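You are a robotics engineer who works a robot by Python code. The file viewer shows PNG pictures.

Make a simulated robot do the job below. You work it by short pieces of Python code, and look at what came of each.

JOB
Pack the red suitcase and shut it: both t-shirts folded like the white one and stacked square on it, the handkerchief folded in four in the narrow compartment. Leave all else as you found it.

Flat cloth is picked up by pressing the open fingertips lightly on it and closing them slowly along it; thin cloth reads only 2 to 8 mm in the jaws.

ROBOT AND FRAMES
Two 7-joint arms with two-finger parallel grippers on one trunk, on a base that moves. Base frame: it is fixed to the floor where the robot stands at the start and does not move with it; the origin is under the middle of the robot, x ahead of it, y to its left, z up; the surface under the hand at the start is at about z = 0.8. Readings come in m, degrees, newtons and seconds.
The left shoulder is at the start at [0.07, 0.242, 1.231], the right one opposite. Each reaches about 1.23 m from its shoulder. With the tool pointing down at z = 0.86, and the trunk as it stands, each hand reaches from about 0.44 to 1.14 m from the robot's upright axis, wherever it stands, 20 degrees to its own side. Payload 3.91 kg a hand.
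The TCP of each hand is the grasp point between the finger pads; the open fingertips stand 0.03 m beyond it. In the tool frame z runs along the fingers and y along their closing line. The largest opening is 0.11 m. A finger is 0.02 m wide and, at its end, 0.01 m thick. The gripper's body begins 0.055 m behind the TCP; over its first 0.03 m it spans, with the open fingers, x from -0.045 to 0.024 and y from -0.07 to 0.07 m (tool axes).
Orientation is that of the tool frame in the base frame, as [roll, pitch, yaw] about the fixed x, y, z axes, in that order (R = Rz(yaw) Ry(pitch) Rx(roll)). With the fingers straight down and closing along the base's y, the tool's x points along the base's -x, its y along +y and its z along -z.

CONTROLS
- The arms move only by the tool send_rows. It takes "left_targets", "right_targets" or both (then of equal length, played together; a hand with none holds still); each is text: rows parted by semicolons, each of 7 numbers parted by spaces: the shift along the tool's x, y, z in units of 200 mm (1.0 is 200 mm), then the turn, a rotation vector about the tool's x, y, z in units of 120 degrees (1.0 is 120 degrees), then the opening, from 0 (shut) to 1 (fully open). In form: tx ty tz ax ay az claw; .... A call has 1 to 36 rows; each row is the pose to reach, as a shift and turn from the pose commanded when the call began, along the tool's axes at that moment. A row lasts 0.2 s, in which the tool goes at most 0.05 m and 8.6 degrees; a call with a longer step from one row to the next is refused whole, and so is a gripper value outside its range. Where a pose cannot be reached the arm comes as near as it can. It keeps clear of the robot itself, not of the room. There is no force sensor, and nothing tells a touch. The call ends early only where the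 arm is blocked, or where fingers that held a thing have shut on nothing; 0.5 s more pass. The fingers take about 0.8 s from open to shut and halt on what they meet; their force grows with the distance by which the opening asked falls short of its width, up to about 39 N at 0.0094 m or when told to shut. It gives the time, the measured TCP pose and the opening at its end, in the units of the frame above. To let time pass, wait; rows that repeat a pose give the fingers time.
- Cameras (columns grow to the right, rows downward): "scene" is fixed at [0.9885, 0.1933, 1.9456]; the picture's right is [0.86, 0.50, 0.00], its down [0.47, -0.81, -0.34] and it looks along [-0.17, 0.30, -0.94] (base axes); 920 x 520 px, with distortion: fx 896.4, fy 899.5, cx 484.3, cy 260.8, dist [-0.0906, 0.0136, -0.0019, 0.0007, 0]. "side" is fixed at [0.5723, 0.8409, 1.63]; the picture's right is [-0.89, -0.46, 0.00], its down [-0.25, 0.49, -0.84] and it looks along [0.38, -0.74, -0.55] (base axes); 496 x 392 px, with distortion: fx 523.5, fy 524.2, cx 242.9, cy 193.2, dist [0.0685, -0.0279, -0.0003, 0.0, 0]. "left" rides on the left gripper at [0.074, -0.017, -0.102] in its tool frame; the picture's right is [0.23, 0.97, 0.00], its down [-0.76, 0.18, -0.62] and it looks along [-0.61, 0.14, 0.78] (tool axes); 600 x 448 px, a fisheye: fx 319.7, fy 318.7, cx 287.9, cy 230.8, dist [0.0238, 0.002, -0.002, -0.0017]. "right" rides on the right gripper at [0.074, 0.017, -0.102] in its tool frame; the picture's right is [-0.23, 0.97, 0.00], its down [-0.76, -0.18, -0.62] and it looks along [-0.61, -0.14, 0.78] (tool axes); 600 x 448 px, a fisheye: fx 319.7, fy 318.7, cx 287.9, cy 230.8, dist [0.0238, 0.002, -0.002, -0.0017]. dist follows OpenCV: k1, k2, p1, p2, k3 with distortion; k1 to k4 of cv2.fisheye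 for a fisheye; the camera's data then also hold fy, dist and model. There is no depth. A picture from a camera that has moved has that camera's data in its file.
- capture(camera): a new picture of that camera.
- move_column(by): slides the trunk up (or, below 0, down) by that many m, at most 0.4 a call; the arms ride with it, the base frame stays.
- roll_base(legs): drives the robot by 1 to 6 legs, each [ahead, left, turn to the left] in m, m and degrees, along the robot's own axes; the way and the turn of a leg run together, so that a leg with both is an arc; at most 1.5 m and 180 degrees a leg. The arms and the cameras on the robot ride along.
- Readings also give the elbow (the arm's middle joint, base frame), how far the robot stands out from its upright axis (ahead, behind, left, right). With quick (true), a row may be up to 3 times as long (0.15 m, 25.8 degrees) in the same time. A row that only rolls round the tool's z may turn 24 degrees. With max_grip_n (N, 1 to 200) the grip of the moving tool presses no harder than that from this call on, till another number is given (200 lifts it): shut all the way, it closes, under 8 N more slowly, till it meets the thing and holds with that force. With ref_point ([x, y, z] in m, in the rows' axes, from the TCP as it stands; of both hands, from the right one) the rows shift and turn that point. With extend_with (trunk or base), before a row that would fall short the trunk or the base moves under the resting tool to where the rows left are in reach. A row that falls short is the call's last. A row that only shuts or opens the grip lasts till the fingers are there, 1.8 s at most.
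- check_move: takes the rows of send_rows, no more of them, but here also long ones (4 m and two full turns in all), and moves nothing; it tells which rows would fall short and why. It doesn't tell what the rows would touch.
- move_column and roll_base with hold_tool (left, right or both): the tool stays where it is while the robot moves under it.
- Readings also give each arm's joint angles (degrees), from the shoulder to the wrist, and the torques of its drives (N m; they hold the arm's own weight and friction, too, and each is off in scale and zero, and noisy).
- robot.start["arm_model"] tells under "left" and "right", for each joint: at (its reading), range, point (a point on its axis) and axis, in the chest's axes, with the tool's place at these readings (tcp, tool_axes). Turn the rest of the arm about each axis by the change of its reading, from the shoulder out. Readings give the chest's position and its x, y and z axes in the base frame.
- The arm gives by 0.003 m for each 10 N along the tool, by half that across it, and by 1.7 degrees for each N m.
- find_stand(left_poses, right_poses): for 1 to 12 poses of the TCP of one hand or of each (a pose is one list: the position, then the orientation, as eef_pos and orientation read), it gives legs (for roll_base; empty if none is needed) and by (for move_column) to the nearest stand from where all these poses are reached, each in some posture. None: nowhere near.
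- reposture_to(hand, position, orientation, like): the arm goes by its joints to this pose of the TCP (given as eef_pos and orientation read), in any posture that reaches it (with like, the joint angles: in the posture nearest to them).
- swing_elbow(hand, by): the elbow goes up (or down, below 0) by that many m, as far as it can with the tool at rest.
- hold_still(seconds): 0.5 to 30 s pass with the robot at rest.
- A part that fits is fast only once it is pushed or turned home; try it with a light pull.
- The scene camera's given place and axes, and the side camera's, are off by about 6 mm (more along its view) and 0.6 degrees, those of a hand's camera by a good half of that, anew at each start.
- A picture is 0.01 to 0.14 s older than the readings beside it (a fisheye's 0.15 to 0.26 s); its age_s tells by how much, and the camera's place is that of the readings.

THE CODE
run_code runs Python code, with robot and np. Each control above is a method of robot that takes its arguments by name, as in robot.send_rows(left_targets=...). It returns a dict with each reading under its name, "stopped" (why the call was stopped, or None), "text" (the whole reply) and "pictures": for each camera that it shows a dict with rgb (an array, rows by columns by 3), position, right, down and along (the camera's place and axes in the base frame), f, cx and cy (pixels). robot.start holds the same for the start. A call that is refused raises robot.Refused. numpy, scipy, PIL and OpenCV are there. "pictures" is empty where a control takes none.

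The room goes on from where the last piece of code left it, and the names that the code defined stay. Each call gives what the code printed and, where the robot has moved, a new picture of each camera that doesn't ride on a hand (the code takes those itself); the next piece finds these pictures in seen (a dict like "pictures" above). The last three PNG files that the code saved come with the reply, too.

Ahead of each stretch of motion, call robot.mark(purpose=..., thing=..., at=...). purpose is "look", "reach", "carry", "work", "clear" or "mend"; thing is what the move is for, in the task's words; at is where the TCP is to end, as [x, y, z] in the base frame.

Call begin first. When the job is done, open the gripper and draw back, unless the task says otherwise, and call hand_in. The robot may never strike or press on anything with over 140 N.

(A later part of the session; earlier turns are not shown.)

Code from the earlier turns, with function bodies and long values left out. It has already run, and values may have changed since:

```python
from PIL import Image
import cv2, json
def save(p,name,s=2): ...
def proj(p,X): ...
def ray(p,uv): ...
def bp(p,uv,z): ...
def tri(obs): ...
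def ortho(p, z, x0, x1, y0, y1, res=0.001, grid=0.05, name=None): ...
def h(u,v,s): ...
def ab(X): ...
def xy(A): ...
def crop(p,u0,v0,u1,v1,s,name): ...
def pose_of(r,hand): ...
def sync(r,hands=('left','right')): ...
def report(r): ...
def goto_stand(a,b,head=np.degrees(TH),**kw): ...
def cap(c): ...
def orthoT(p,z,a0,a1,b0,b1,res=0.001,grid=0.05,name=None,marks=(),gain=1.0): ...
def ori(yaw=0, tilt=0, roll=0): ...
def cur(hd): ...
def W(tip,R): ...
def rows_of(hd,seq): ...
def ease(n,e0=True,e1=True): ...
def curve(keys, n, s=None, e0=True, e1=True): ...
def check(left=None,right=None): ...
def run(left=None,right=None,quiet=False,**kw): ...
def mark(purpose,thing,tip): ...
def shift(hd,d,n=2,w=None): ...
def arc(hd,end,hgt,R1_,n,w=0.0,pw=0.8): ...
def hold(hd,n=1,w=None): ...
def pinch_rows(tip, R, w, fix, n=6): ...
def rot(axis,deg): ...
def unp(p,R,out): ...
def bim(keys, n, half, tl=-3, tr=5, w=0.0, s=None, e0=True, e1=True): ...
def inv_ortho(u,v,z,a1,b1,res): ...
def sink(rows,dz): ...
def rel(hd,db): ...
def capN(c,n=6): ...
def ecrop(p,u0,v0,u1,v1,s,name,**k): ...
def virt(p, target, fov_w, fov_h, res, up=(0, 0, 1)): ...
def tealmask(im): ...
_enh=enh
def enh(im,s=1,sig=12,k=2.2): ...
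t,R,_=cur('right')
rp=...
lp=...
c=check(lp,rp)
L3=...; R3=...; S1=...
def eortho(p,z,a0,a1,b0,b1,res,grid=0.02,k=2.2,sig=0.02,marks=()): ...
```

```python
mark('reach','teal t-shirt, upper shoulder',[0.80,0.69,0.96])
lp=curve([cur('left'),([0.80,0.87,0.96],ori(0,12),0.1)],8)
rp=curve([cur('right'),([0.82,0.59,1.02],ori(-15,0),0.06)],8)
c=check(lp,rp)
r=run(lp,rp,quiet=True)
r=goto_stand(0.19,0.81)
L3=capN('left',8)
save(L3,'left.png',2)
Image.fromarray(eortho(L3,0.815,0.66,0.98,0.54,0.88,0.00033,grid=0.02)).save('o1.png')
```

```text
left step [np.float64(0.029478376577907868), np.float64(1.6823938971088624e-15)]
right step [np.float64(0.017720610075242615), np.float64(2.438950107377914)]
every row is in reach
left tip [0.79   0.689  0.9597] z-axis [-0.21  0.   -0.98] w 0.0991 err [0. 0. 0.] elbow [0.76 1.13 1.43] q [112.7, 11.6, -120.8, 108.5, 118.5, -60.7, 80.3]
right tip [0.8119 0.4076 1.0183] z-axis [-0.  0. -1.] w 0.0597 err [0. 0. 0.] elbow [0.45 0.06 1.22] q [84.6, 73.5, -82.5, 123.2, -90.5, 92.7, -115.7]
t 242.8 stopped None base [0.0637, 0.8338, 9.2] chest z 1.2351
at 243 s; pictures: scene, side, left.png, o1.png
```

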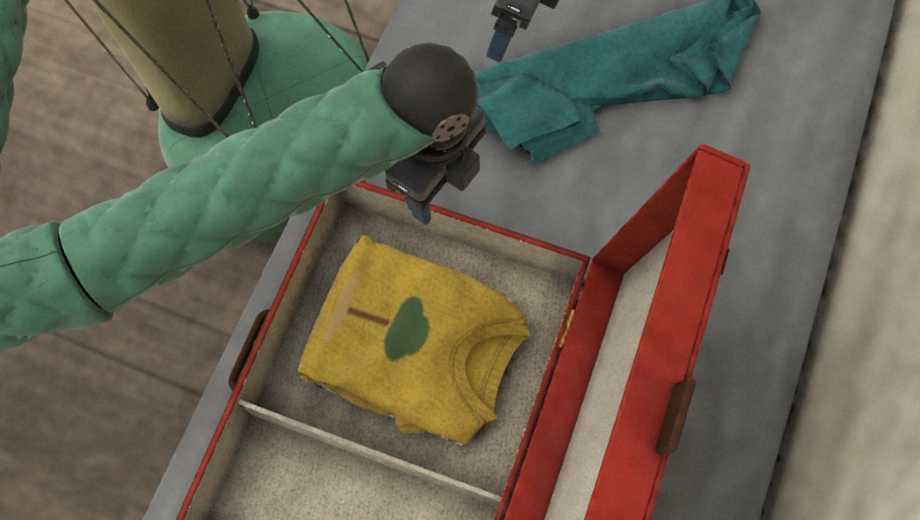

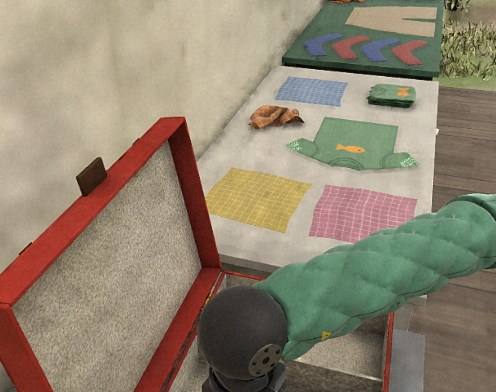

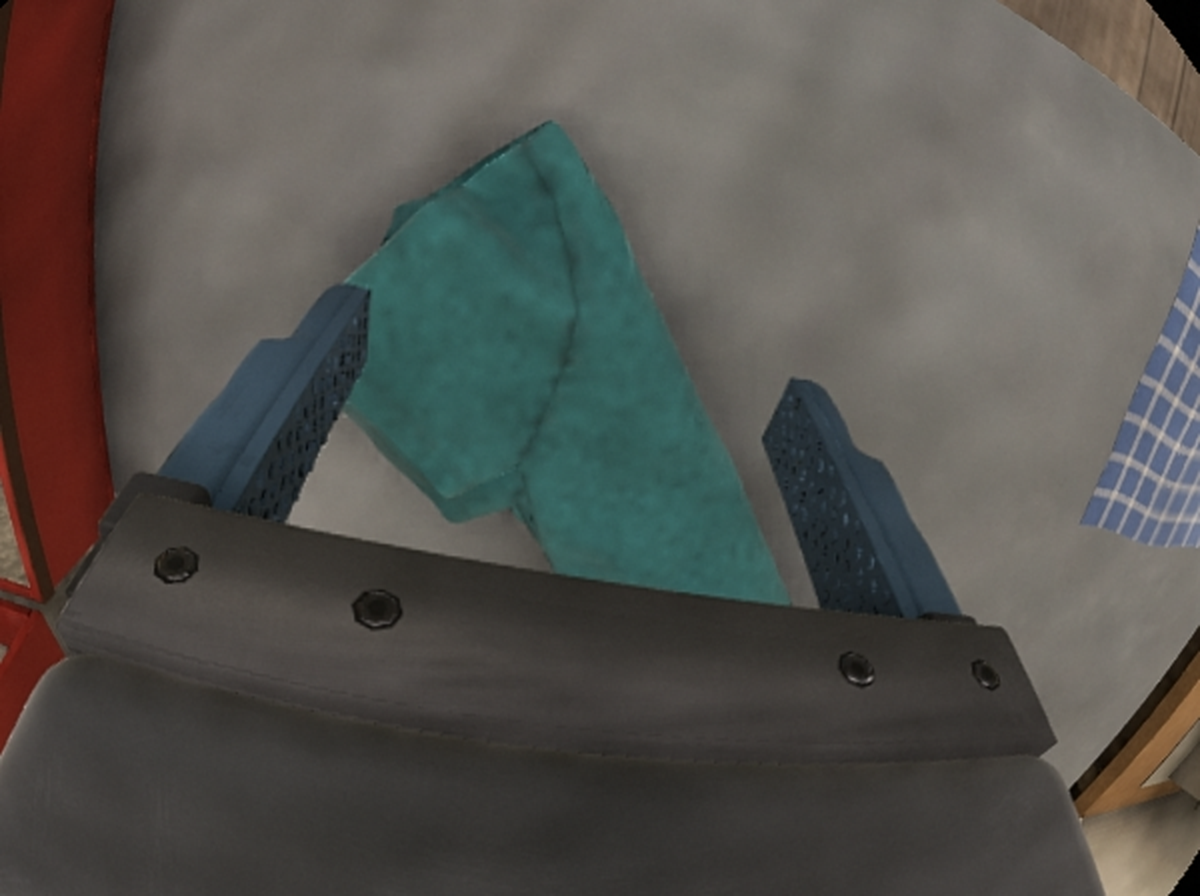

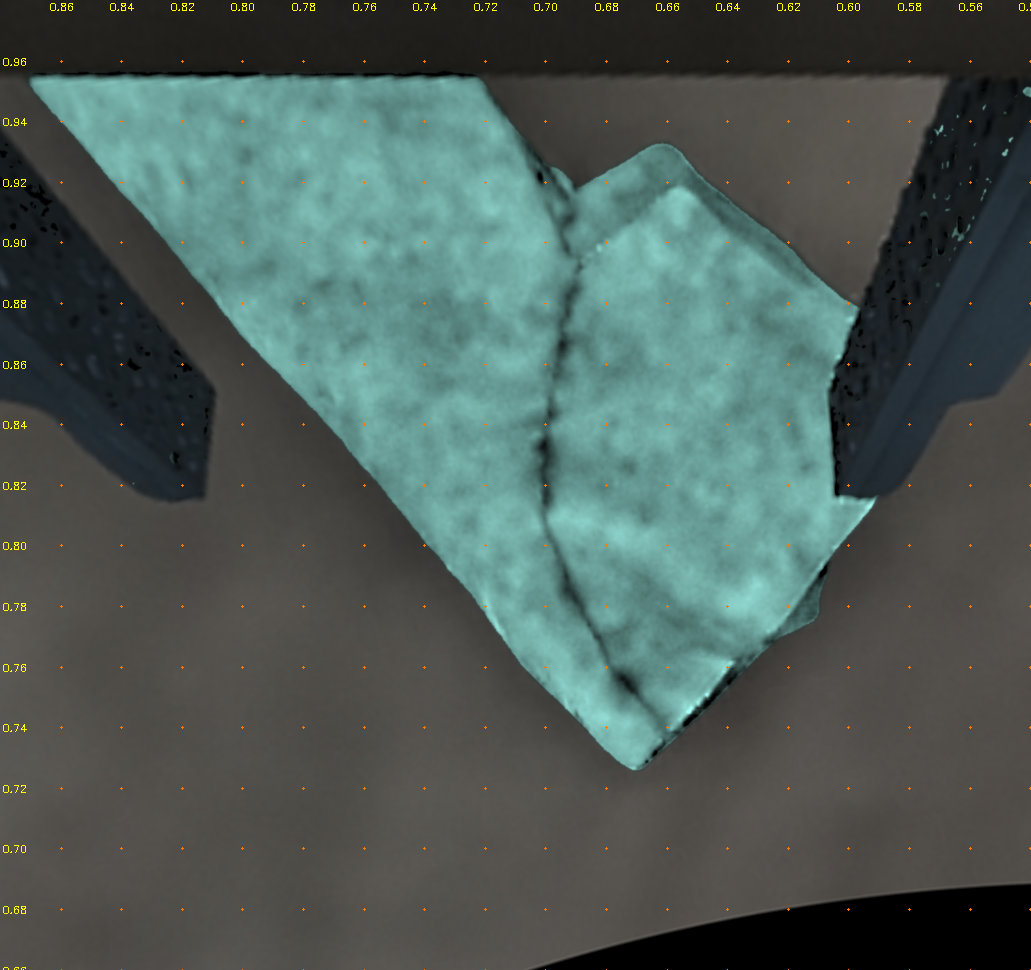

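```python
Rl=ori(-131,0); tl=np.array([0.754,0.661,0.8025]); w=0.03
mark('reach','teal t-shirt, upper shoulder',tl)
lp=curve([cur('left'),(tl+[0.008,0.006,0.07],ori(-100,2),0.045),(tl+[0,0,0.03],Rl,w),(tl,Rl,w)],22,s=[0,0.66,0.88,1])+[(tl,Rl,w)]+pinch_rows(tl,Rl,w,[0,0,0],6)
c=check(lp,None)
if 'every row' in c['text']:
    r=run(lp,None)
    L3=capN('left',2); save(L3,'left.png',1.5)
```

```text
left step [np.float64(0.009349715148322175), np.float64(8.648925908412908)]
every row is in reach
Traceback (most recent call last):
  File "code65", line 7, in <module>
    r=run(lp,None)
  File "code6", line 47, in run
    r=robot.send_rows(**k); LAST['r']=r
Refused: row 12 steps farther than a row can; nothing moved
at 243 s; pictures: scene, side
```

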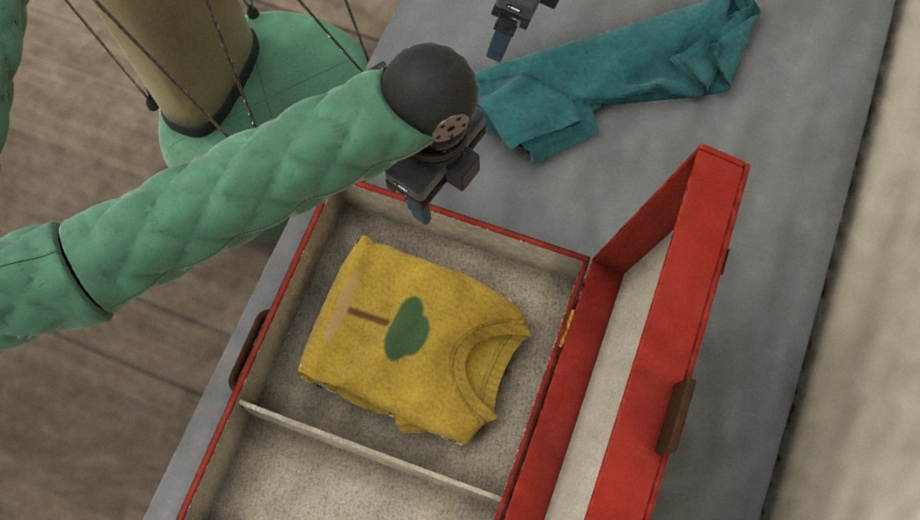

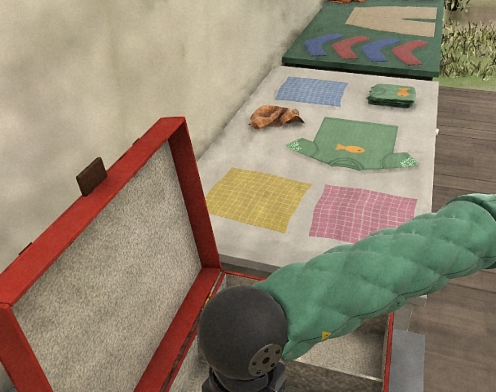

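```python
lp=curve([cur('left'),(tl+[0.008,0.006,0.07],ori(-100,2),0.045),(tl+[0,0,0.03],Rl,w),(tl,Rl,w)],24,s=[0,0.66,0.88,1])+[(tl,Rl,w)]+pinch_rows(tl,Rl,w,[0,0,0],6)
r=run(lp,None)
L3=capN('left',2); save(L3,'left.png',1.5)
```

```text
left tip [0.7541 0.6618 0.804 ] z-axis [ 0. -0. -1.] w 0.0027 err [-0.0002  0.0008  0.0021] elbow [0.8  1.08 1.3 ] q [99.1, 6.5, -122.5, 110.8, 86.6, -57.3, -28.4]
right tip [0.8117 0.4093 1.019 ] z-axis [ 0.  0. -1.] w 0.0597 err [-0.0005  0.0017  0.0007] elbow [0.45 0.06 1.22] q [84.6, 73.7, -82.4, 123.1, -90.4, 92.6, -116.1]
t 251.0 stopped None base [0.059, 0.8324, 9.2] chest z 1.2336
at 251 s; pictures: scene, side, left.png
```

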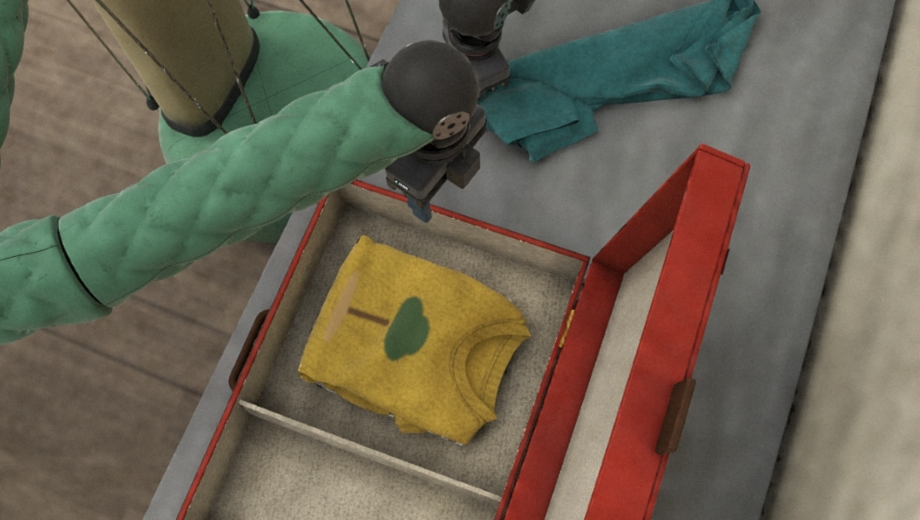

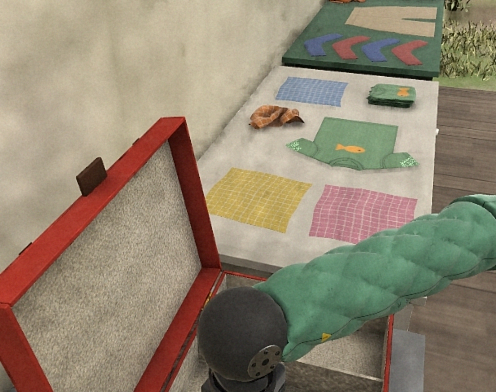

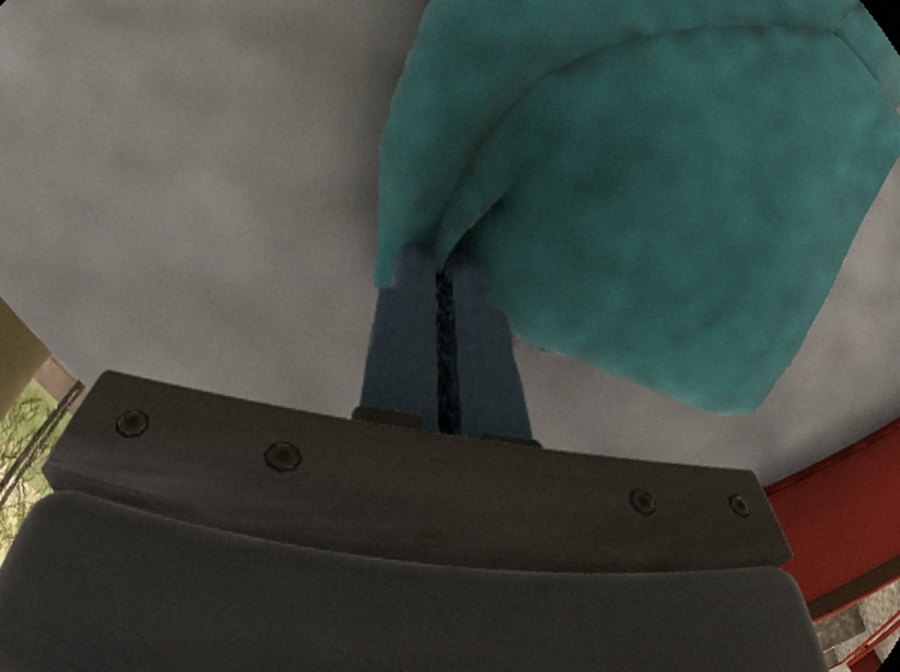

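```python
mark('work','teal t-shirt, open it out',[0.71,0.88,0.93])
lp=curve([cur('left'),([0.752,0.685,0.86],ori(-120,0),0.0),([0.74,0.77,0.93],ori(-75,0),0.0),([0.715,0.88,0.93],ori(-25,0),0.0)],20,s=[0,0.2,0.58,1])
rp=curve([cur('right'),([0.81,0.47,1.0],ori(-65,0),0.06),([0.80,0.61,0.93],ori(-125,0),0.06)],20,s=[0,0.46,1])
c=check(lp,rp)
if 'every row' in c['text']:
    r=run(lp,rp)
    L3=capN('left',3);R3=capN('right',4);S1=capN('scene',3)
    save(L3,'left.png',1.5);save(R3,'right.png',2)
    Image.fromarray(np.hstack([eortho(R3,0.808,0.66,0.98,0.54,0.88,0.0005,grid=0.02),eortho(S1,0.808,0.66,0.98,0.54,0.88,0.0005,grid=0.02)])).save('o1.png')
```

```text
left step [np.float64(0.01979544081109648), np.float64(7.386513157894754)]
right step [np.float64(0.016994031168057797), np.float64(6.930555555555556)]
every row is in reach
left tip [0.7147 0.8814 0.9298] z-axis [ 0. -0. -1.] w 0.0027 err [-0.0006  0.0013 -0.0002] elbow [0.7  1.32 1.41] q [113.9, 32.0, -126.4, 133.3, 88.9, -59.6, 70.2]
right tip [0.7999 0.6115 0.9303] z-axis [-0. -0. -1.] w 0.0597 err [-0.0003  0.0015  0.0003] elbow [0.6  0.15 1.17] q [78.1, 54.5, -86.0, 126.4, -99.5, 89.5, 16.7]
t 256.1 stopped None base [0.059, 0.8324, 9.2] chest z 1.2348
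at 256 s; pictures: scene, side, left.png, right.png, o1.png
```

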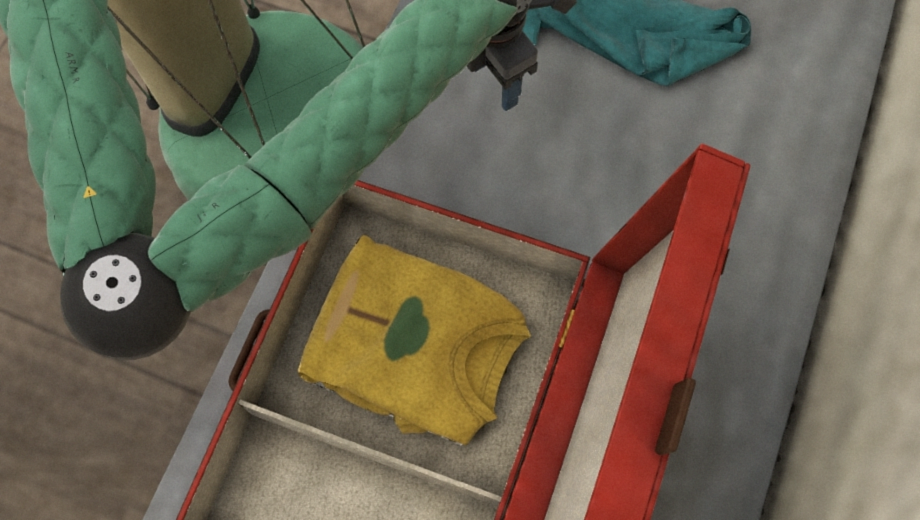

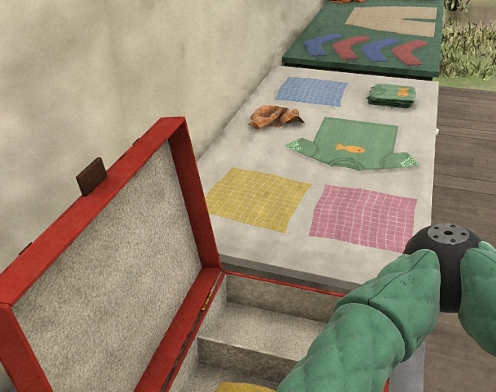

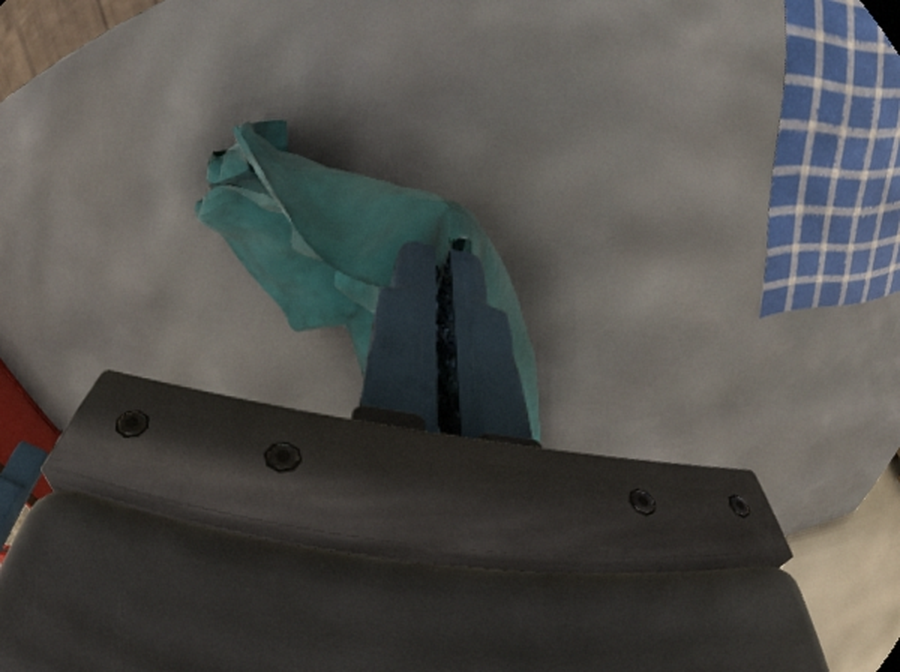

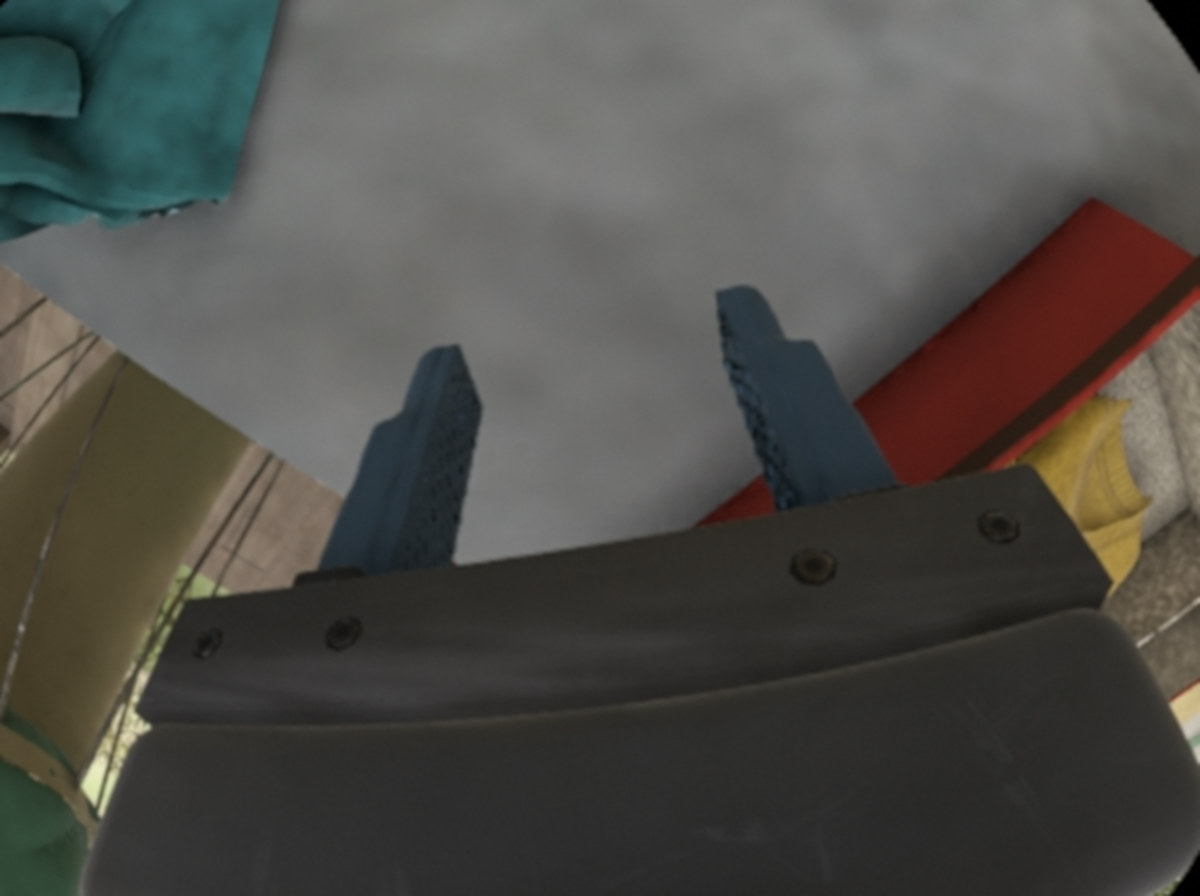

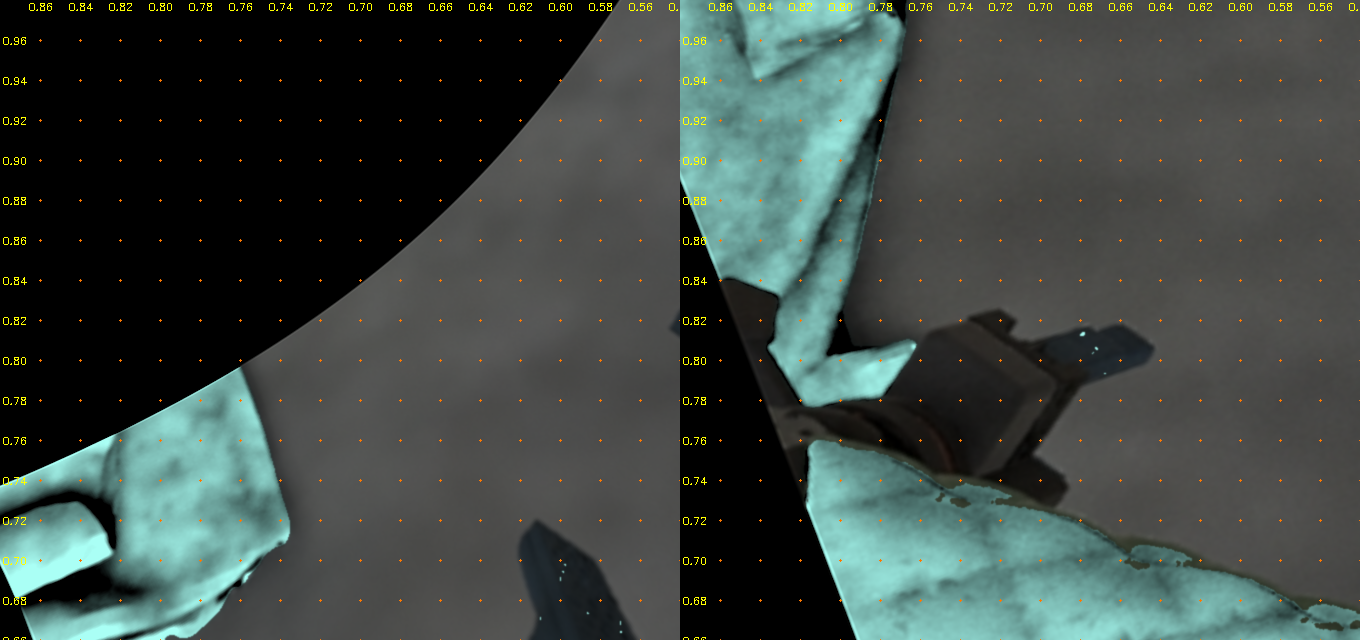

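```python
L3=capN('left',8)
ecrop(L3,120,60,370,300,4.6,'c1.png',k=1.6)
ecrop(R3,0,0,160,140,6,'c2.png',k=1.6)
Image.fromarray(eortho(L3,0.808,0.6,0.86,0.68,0.98,0.0003,grid=0.02,k=1.6)).save('o1.png')
```

```text
at 256 s; pictures: c1.png, c2.png, o1.png
```

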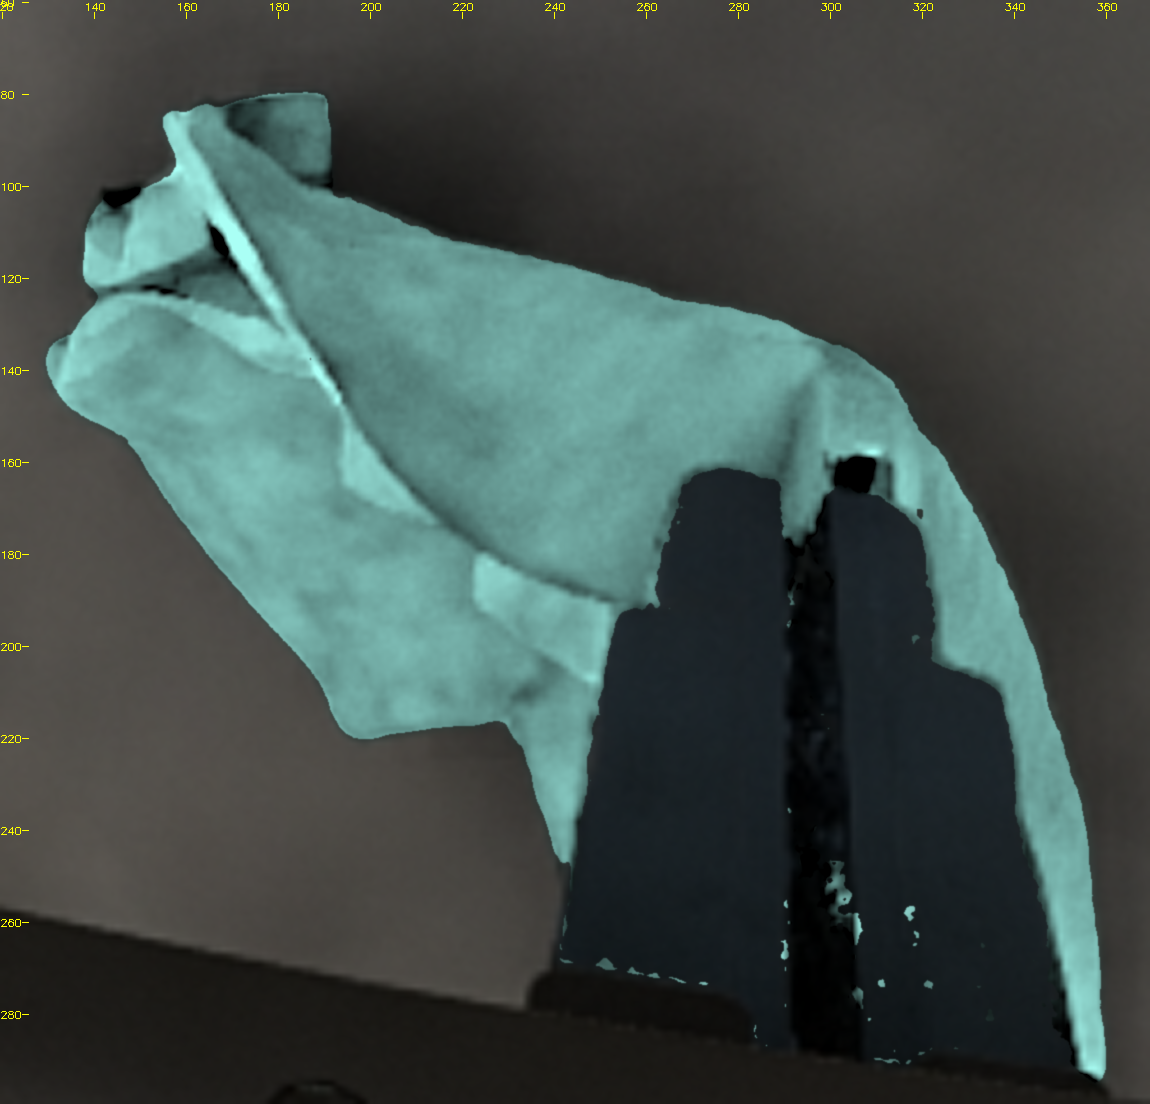

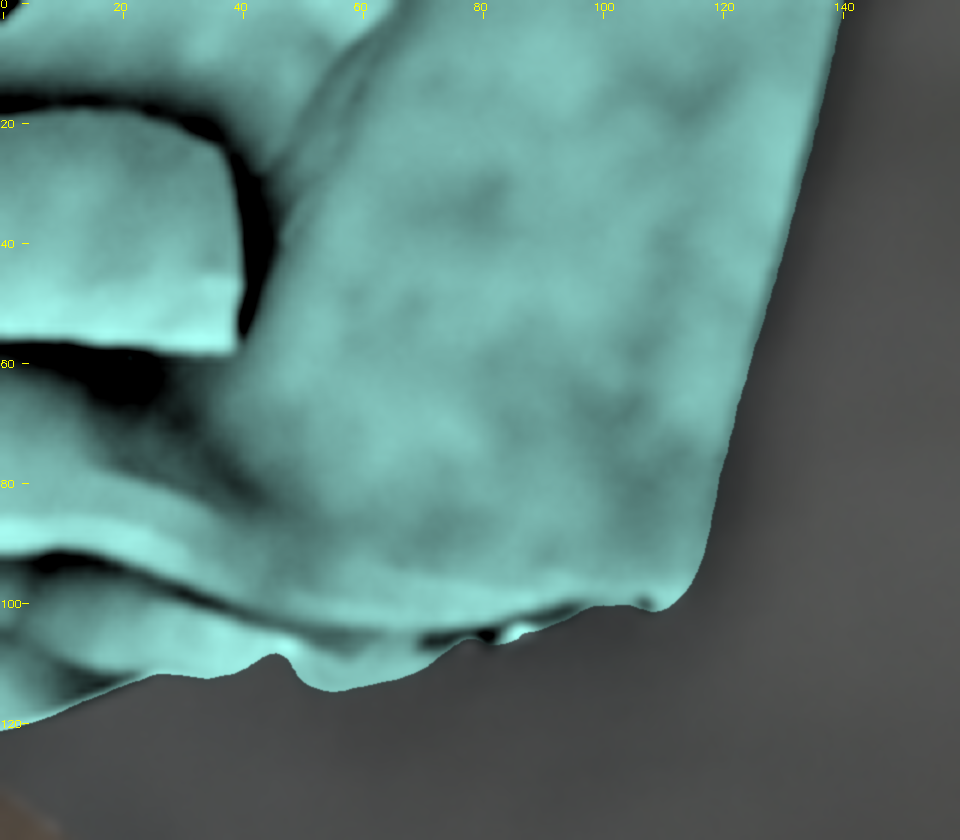

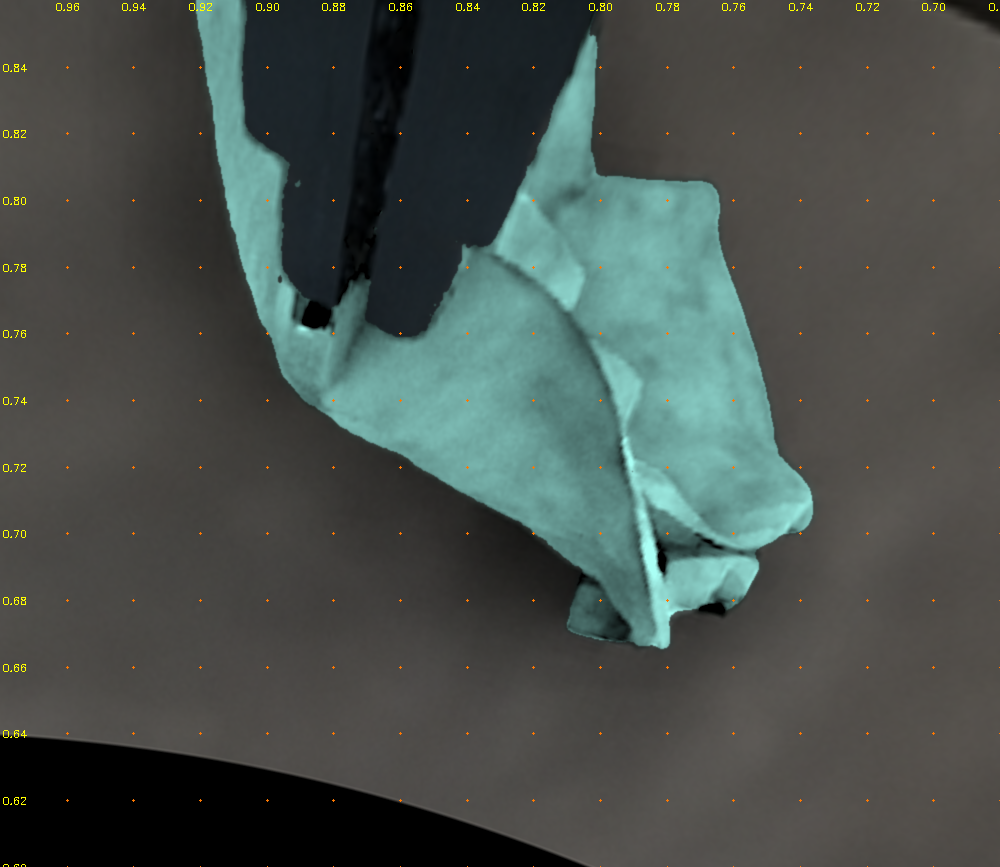

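```python
Rr=ori(-90,24); tr=np.array([0.734,0.766,0.8025]); w=0.032
mark('reach','teal t-shirt, second sleeve',tr)
rp=curve([cur('right'),(tr+[0.008,-0.03,0.05],ori(-96,20),0.04),(tr+[0,-0.003,0.018],Rr,w),(tr,Rr,w)],12,s=[0,0.62,0.87,1])+[(tr,Rr,w)]+pinch_rows(tr,Rr,w,[0,0,0],6)
t,R,_=cur('left')
lp=curve([cur('left'),(t,rot('a',-15)@ori(-12,0),0.0)],8); lp+= [lp[-1]]*(len(rp)-8)
c=check(lp,rp)
if 'every row' in c['text']:
    r=run(lp,rp)
    L3=capN('left',2);R3=capN('right',2); save(L3,'left.png',1.5);save(R3,'right.png',1.5)
```

```text
left step [np.float64(0.0012142919745492412), np.float64(3.058944059980534)]
right step [np.float64(0.024183379056757732), np.float64(5.865359395990886)]
every row is in reach
left tip [0.715  0.8803 0.9292] z-axis [ 0.   -0.26 -0.97] w 0.0027 err [-0.0001  0.0003 -0.0008] elbow [0.67 1.39 1.37] q [110.7, 40.9, -125.3, 135.0, 85.2, -49.1, 78.5]
right tip [0.7337 0.768  0.8068] z-axis [-0.    0.41 -0.91] w 0.0039 err [-0.0005  0.0019  0.0049] elbow [0.61 0.19 1.06] q [63.6, 47.7, -89.1, 127.5, -111.3, 62.4, -10.6]
t 266.0 stopped None base [0.059, 0.8324, 9.2] chest z 1.2348
at 266 s; pictures: scene, side, left.png, right.png
```

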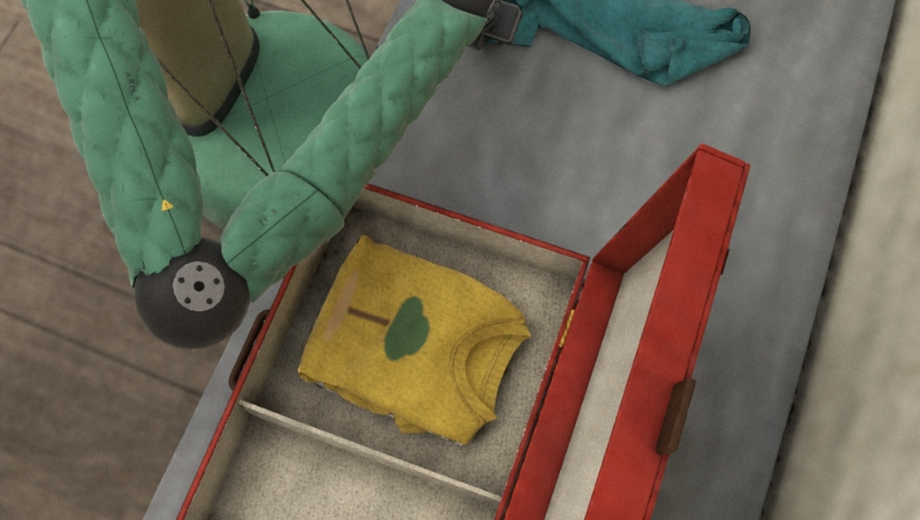

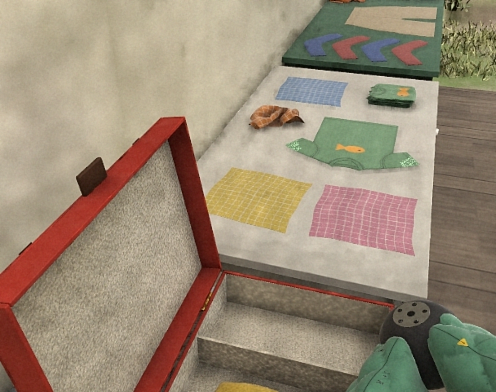

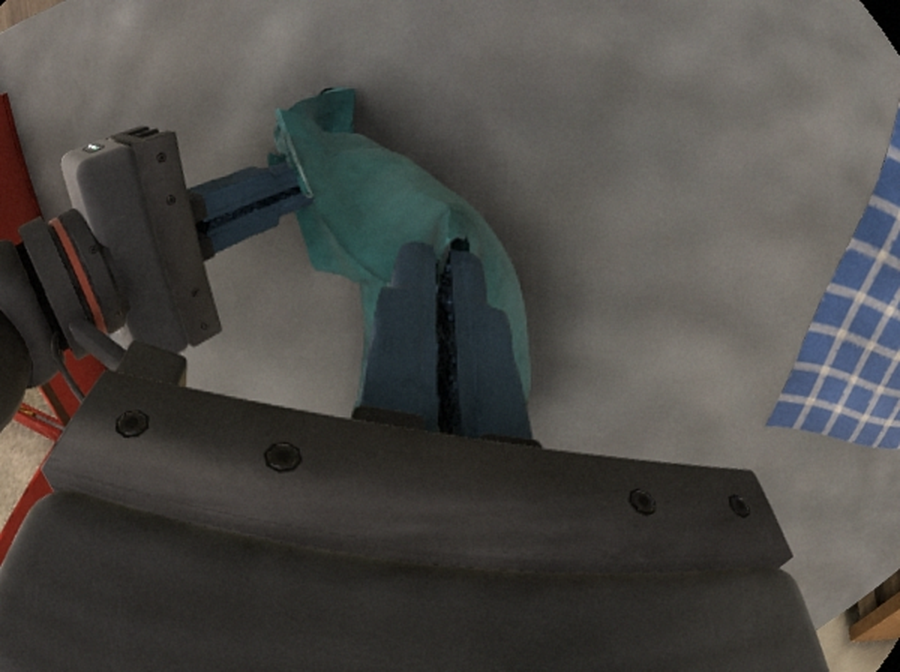

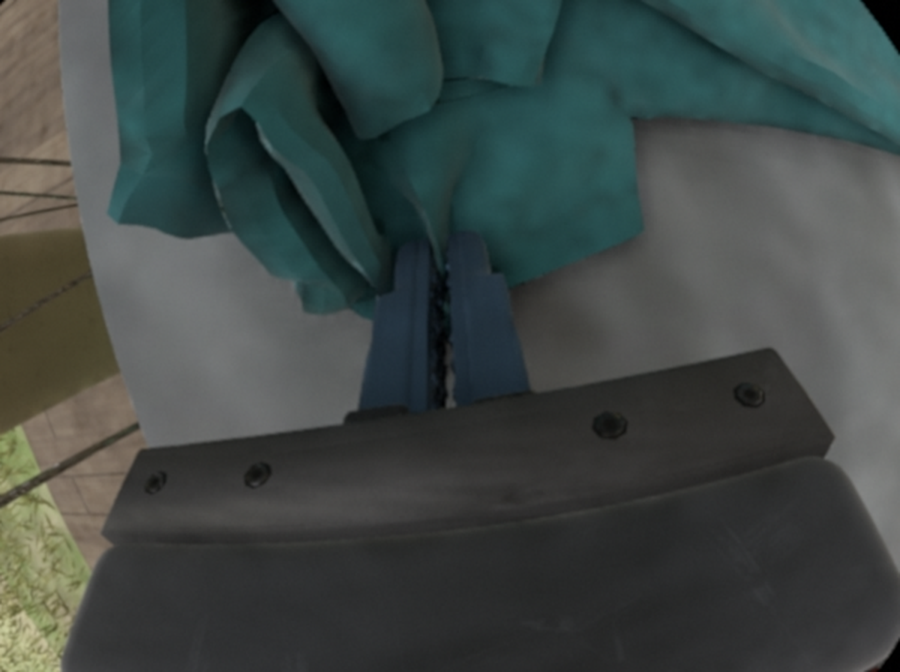

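```python
mark('work','teal t-shirt, spread it',[0.76,0.60,1.0])
lp=curve([cur('left'),([0.73,0.915,1.0],rot('a',-12)@ori(-5,0),0.0),([0.75,0.965,1.05],rot('a',-10)@ori(0,0),0.0)],14)
rp=curve([cur('right'),([0.74,0.72,0.90],ori(-90,22),0.0),([0.76,0.60,1.0],ori(-90,20),0.0)],14)
c=check(lp,rp)
if 'every row' in c['text']:
    r=run(lp,rp)
    L3=capN('left',3);R3=capN('right',3); save(L3,'left.png',2);save(R3,'right.png',1.5)
```

```text
left step [np.float64(0.013167984874916983), np.float64(1.3016408080951878)]
right step [np.float64(0.022822796483620986), np.float64(0.4204948046740558)]
every row is in reach
left tip [0.7496 0.9652 1.0494] z-axis [ 0.   -0.18 -0.98] w 0.0027 err [-0.0006  0.0002 -0.0006] elbow [0.58 1.45 1.42] q [123.2, 51.0, -123.1, 133.3, 103.4, -62.0, 73.5]
right tip [0.759  0.6013 0.9997] z-axis [-0.    0.34 -0.94] w 0.0035 err [-0.0011  0.0011 -0.0003] elbow [0.51 0.09 1.19] q [77.9, 66.2, -79.5, 132.1, -85.8, 74.5, -25.4]
t 269.8 stopped None base [0.059, 0.8324, 9.2] chest z 1.235
at 270 s; pictures: scene, side, left.png, right.png
```

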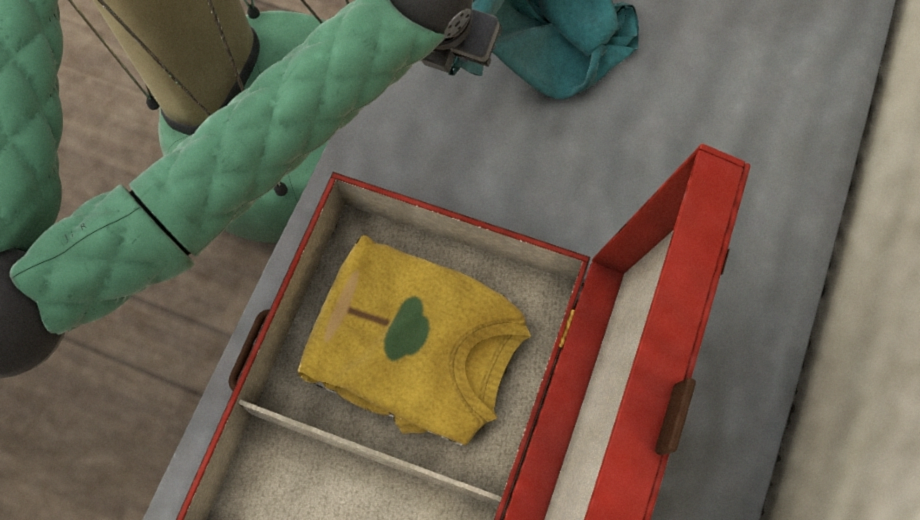

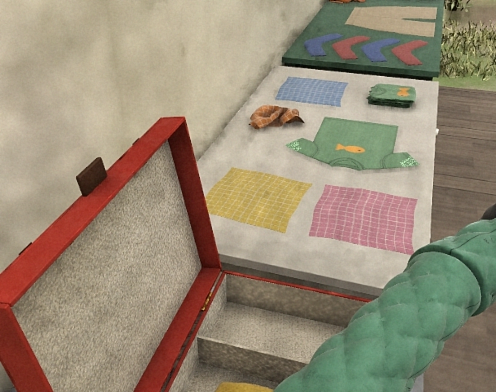

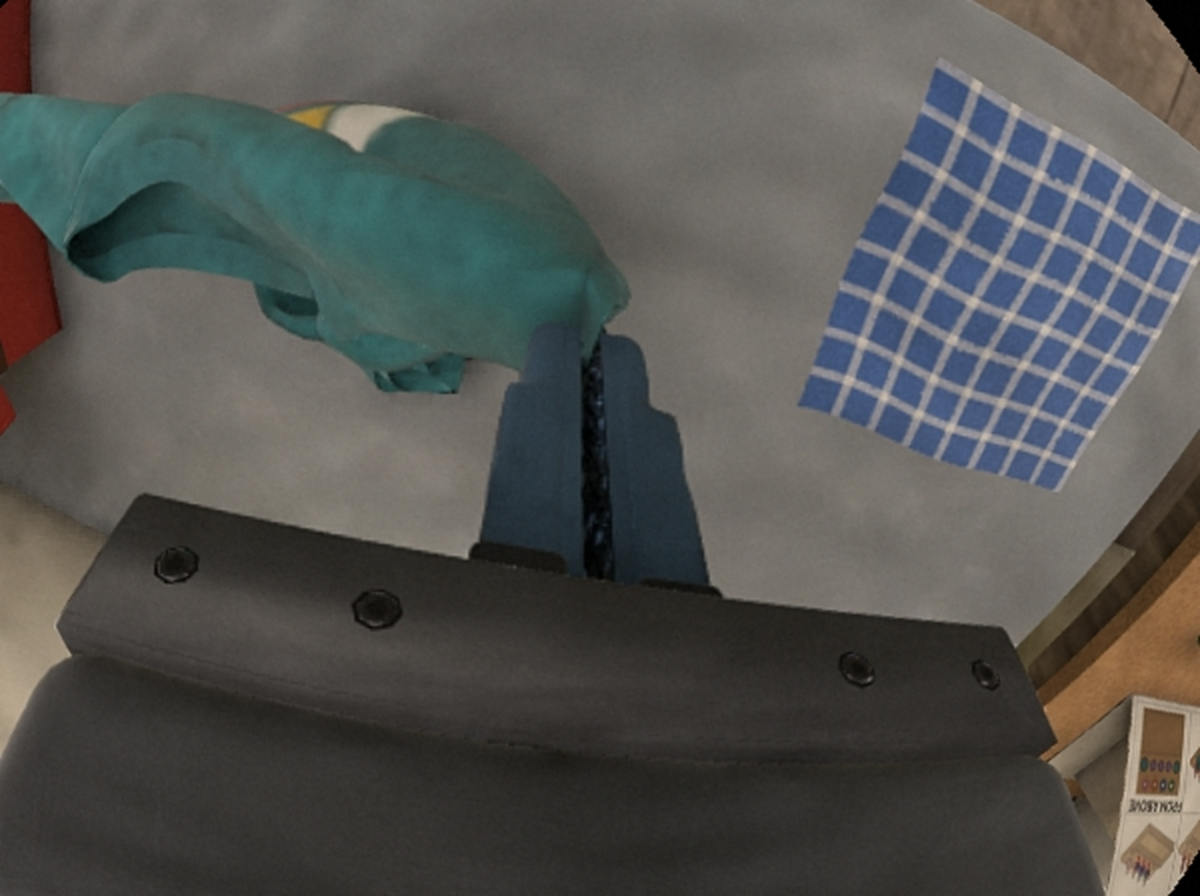

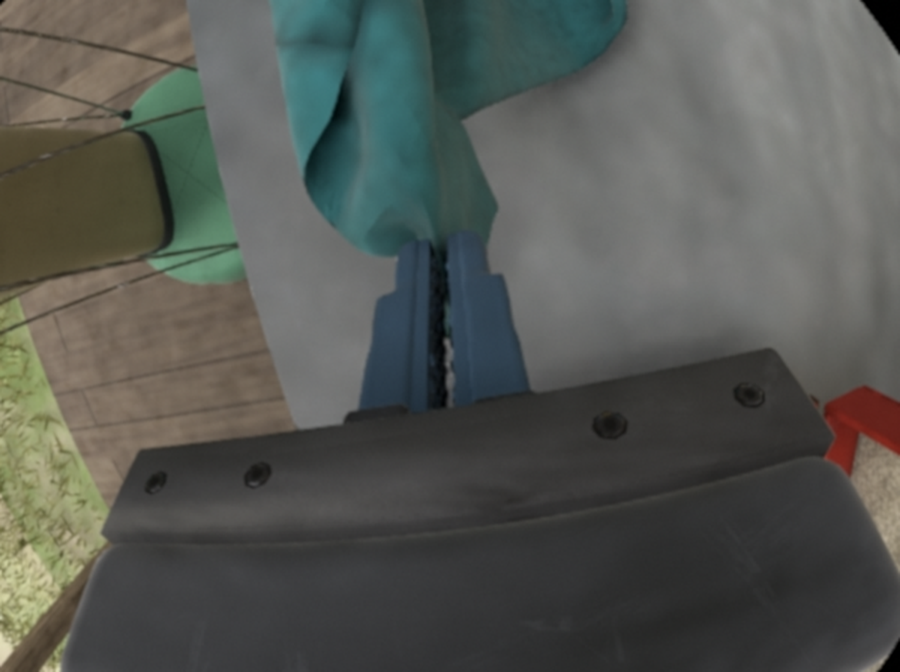

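```python
mark('work','teal t-shirt, lay it out flat',[1.17,1.0,1.33])
lp=curve([cur('left'),([0.88,0.985,1.24],rot('b',-15)@rot('a',-8)@ori(0,0),0.0),([1.03,1.0,1.34],rot('b',-28)@rot('a',-6)@ori(0,0),0.0),([1.17,1.005,1.34],rot('b',-32)@rot('a',-5)@ori(0,0),0.0)],20)
rp=curve([cur('right'),([0.88,0.60,1.18],rot('b',-15)@ori(-90,8),0.0),([1.03,0.605,1.28],rot('b',-28)@ori(-90,0),0.0),([1.17,0.605,1.28],rot('b',-32)@ori(-90,-5),0.0)],20)
c=check(lp,rp)
if 'every row' in c['text']:
    r=run(lp,rp)
    robot.hold_still(seconds=0.5)
    L3=capN('left',3);R3=capN('right',3); save(L3,'left.png',2);save(R3,'right.png',1.5)
```

```text
left step [np.float64(0.036386564886677554), np.float64(2.5036037189937)]
right step [np.float64(0.03547857796991113), np.float64(2.862313976331544)]
every row is in reach
left tip [1.1701 1.0061 1.3389] z-axis [ 0.53 -0.09 -0.84] w 0.0027 err [-0.0002  0.0011 -0.0011] elbow [0.64 1.33 1.5 ] q [126.3, 34.7, -114.3, 82.5, 99.9, -64.7, 44.4]
right tip [1.171  0.6066 1.2795] z-axis [ 0.53 -0.09 -0.84] w 0.0035 err [ 0.0007  0.0018 -0.0005] elbow [0.71 0.28 1.33] q [101.2, 36.3, -80.8, 85.5, -110.3, 88.7, -41.1]
t 275.3 stopped None base [0.059, 0.8324, 9.2] chest z 1.235
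at 277 s; pictures: scene, side, left.png, right.png
```

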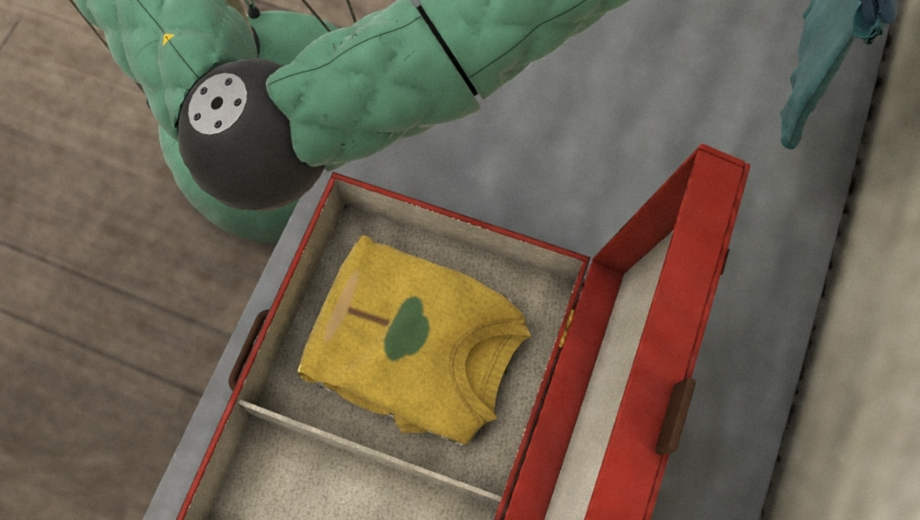

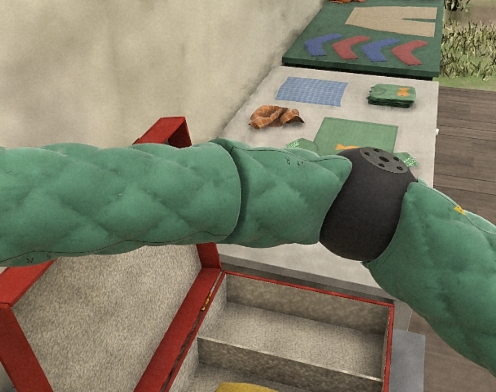

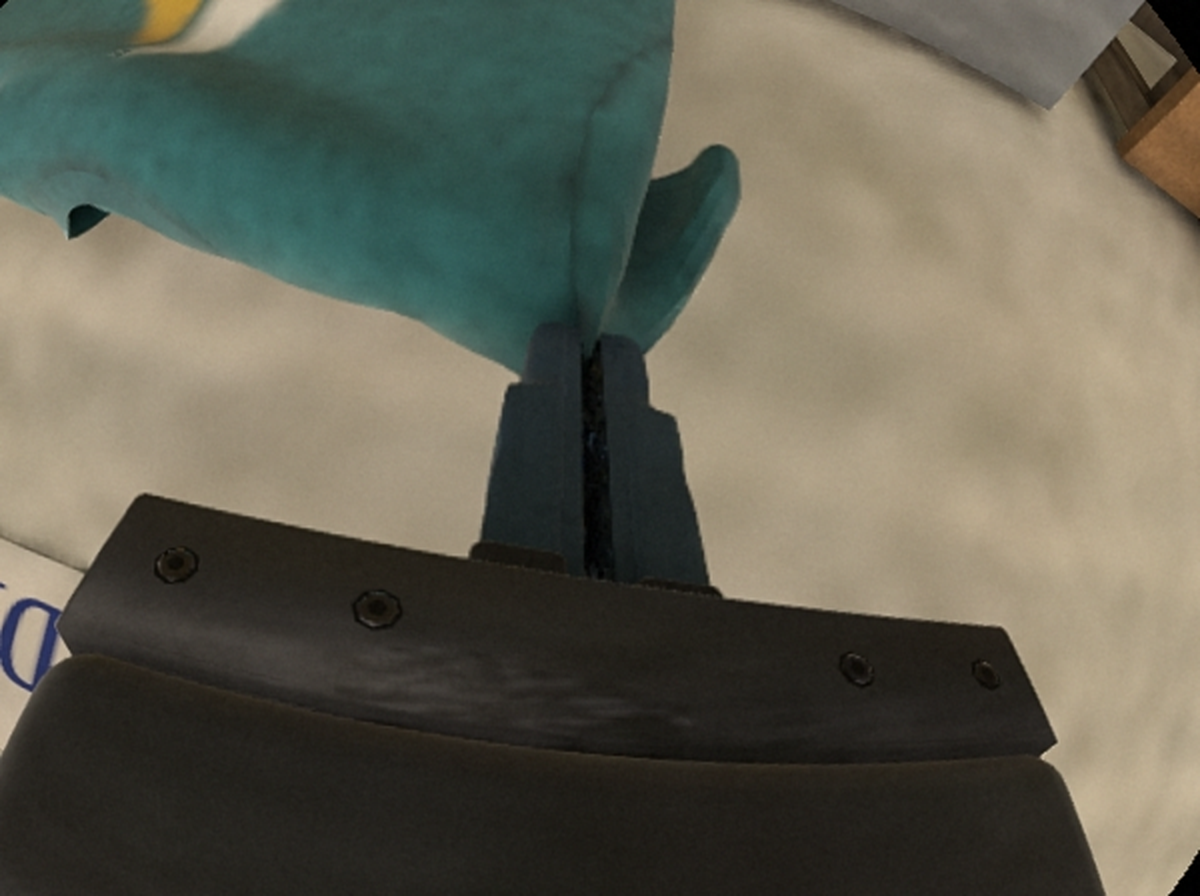

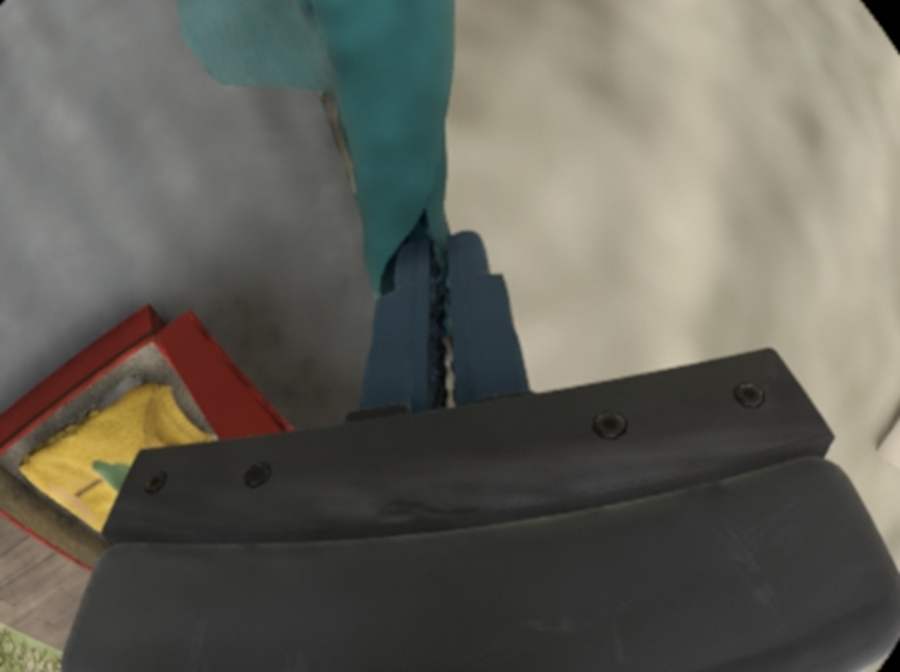

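```python
import inspect
for hd in ['left','right']:
    print(hd, cur(hd))
ps=cap('scene'); pd=cap('side')
save(ps,'s.png',1.5); save(pd,'d.png',2)
```

```text
left (array([1.17 , 1.005, 1.34 ]), array([[-0.848 ,  0.0462,  0.5279],
       [-0.    ,  0.9962, -0.0872],
       [-0.5299, -0.0739, -0.8448]]), 0.0)
right (array([1.17 , 0.605, 1.28 ]), array([[ 0.0462,  0.848 ,  0.5279],
       [ 0.9962,  0.    , -0.0872],
       [-0.0739,  0.5299, -0.8448]]), 0.0)
at 277 s; pictures: s.png, d.png
```

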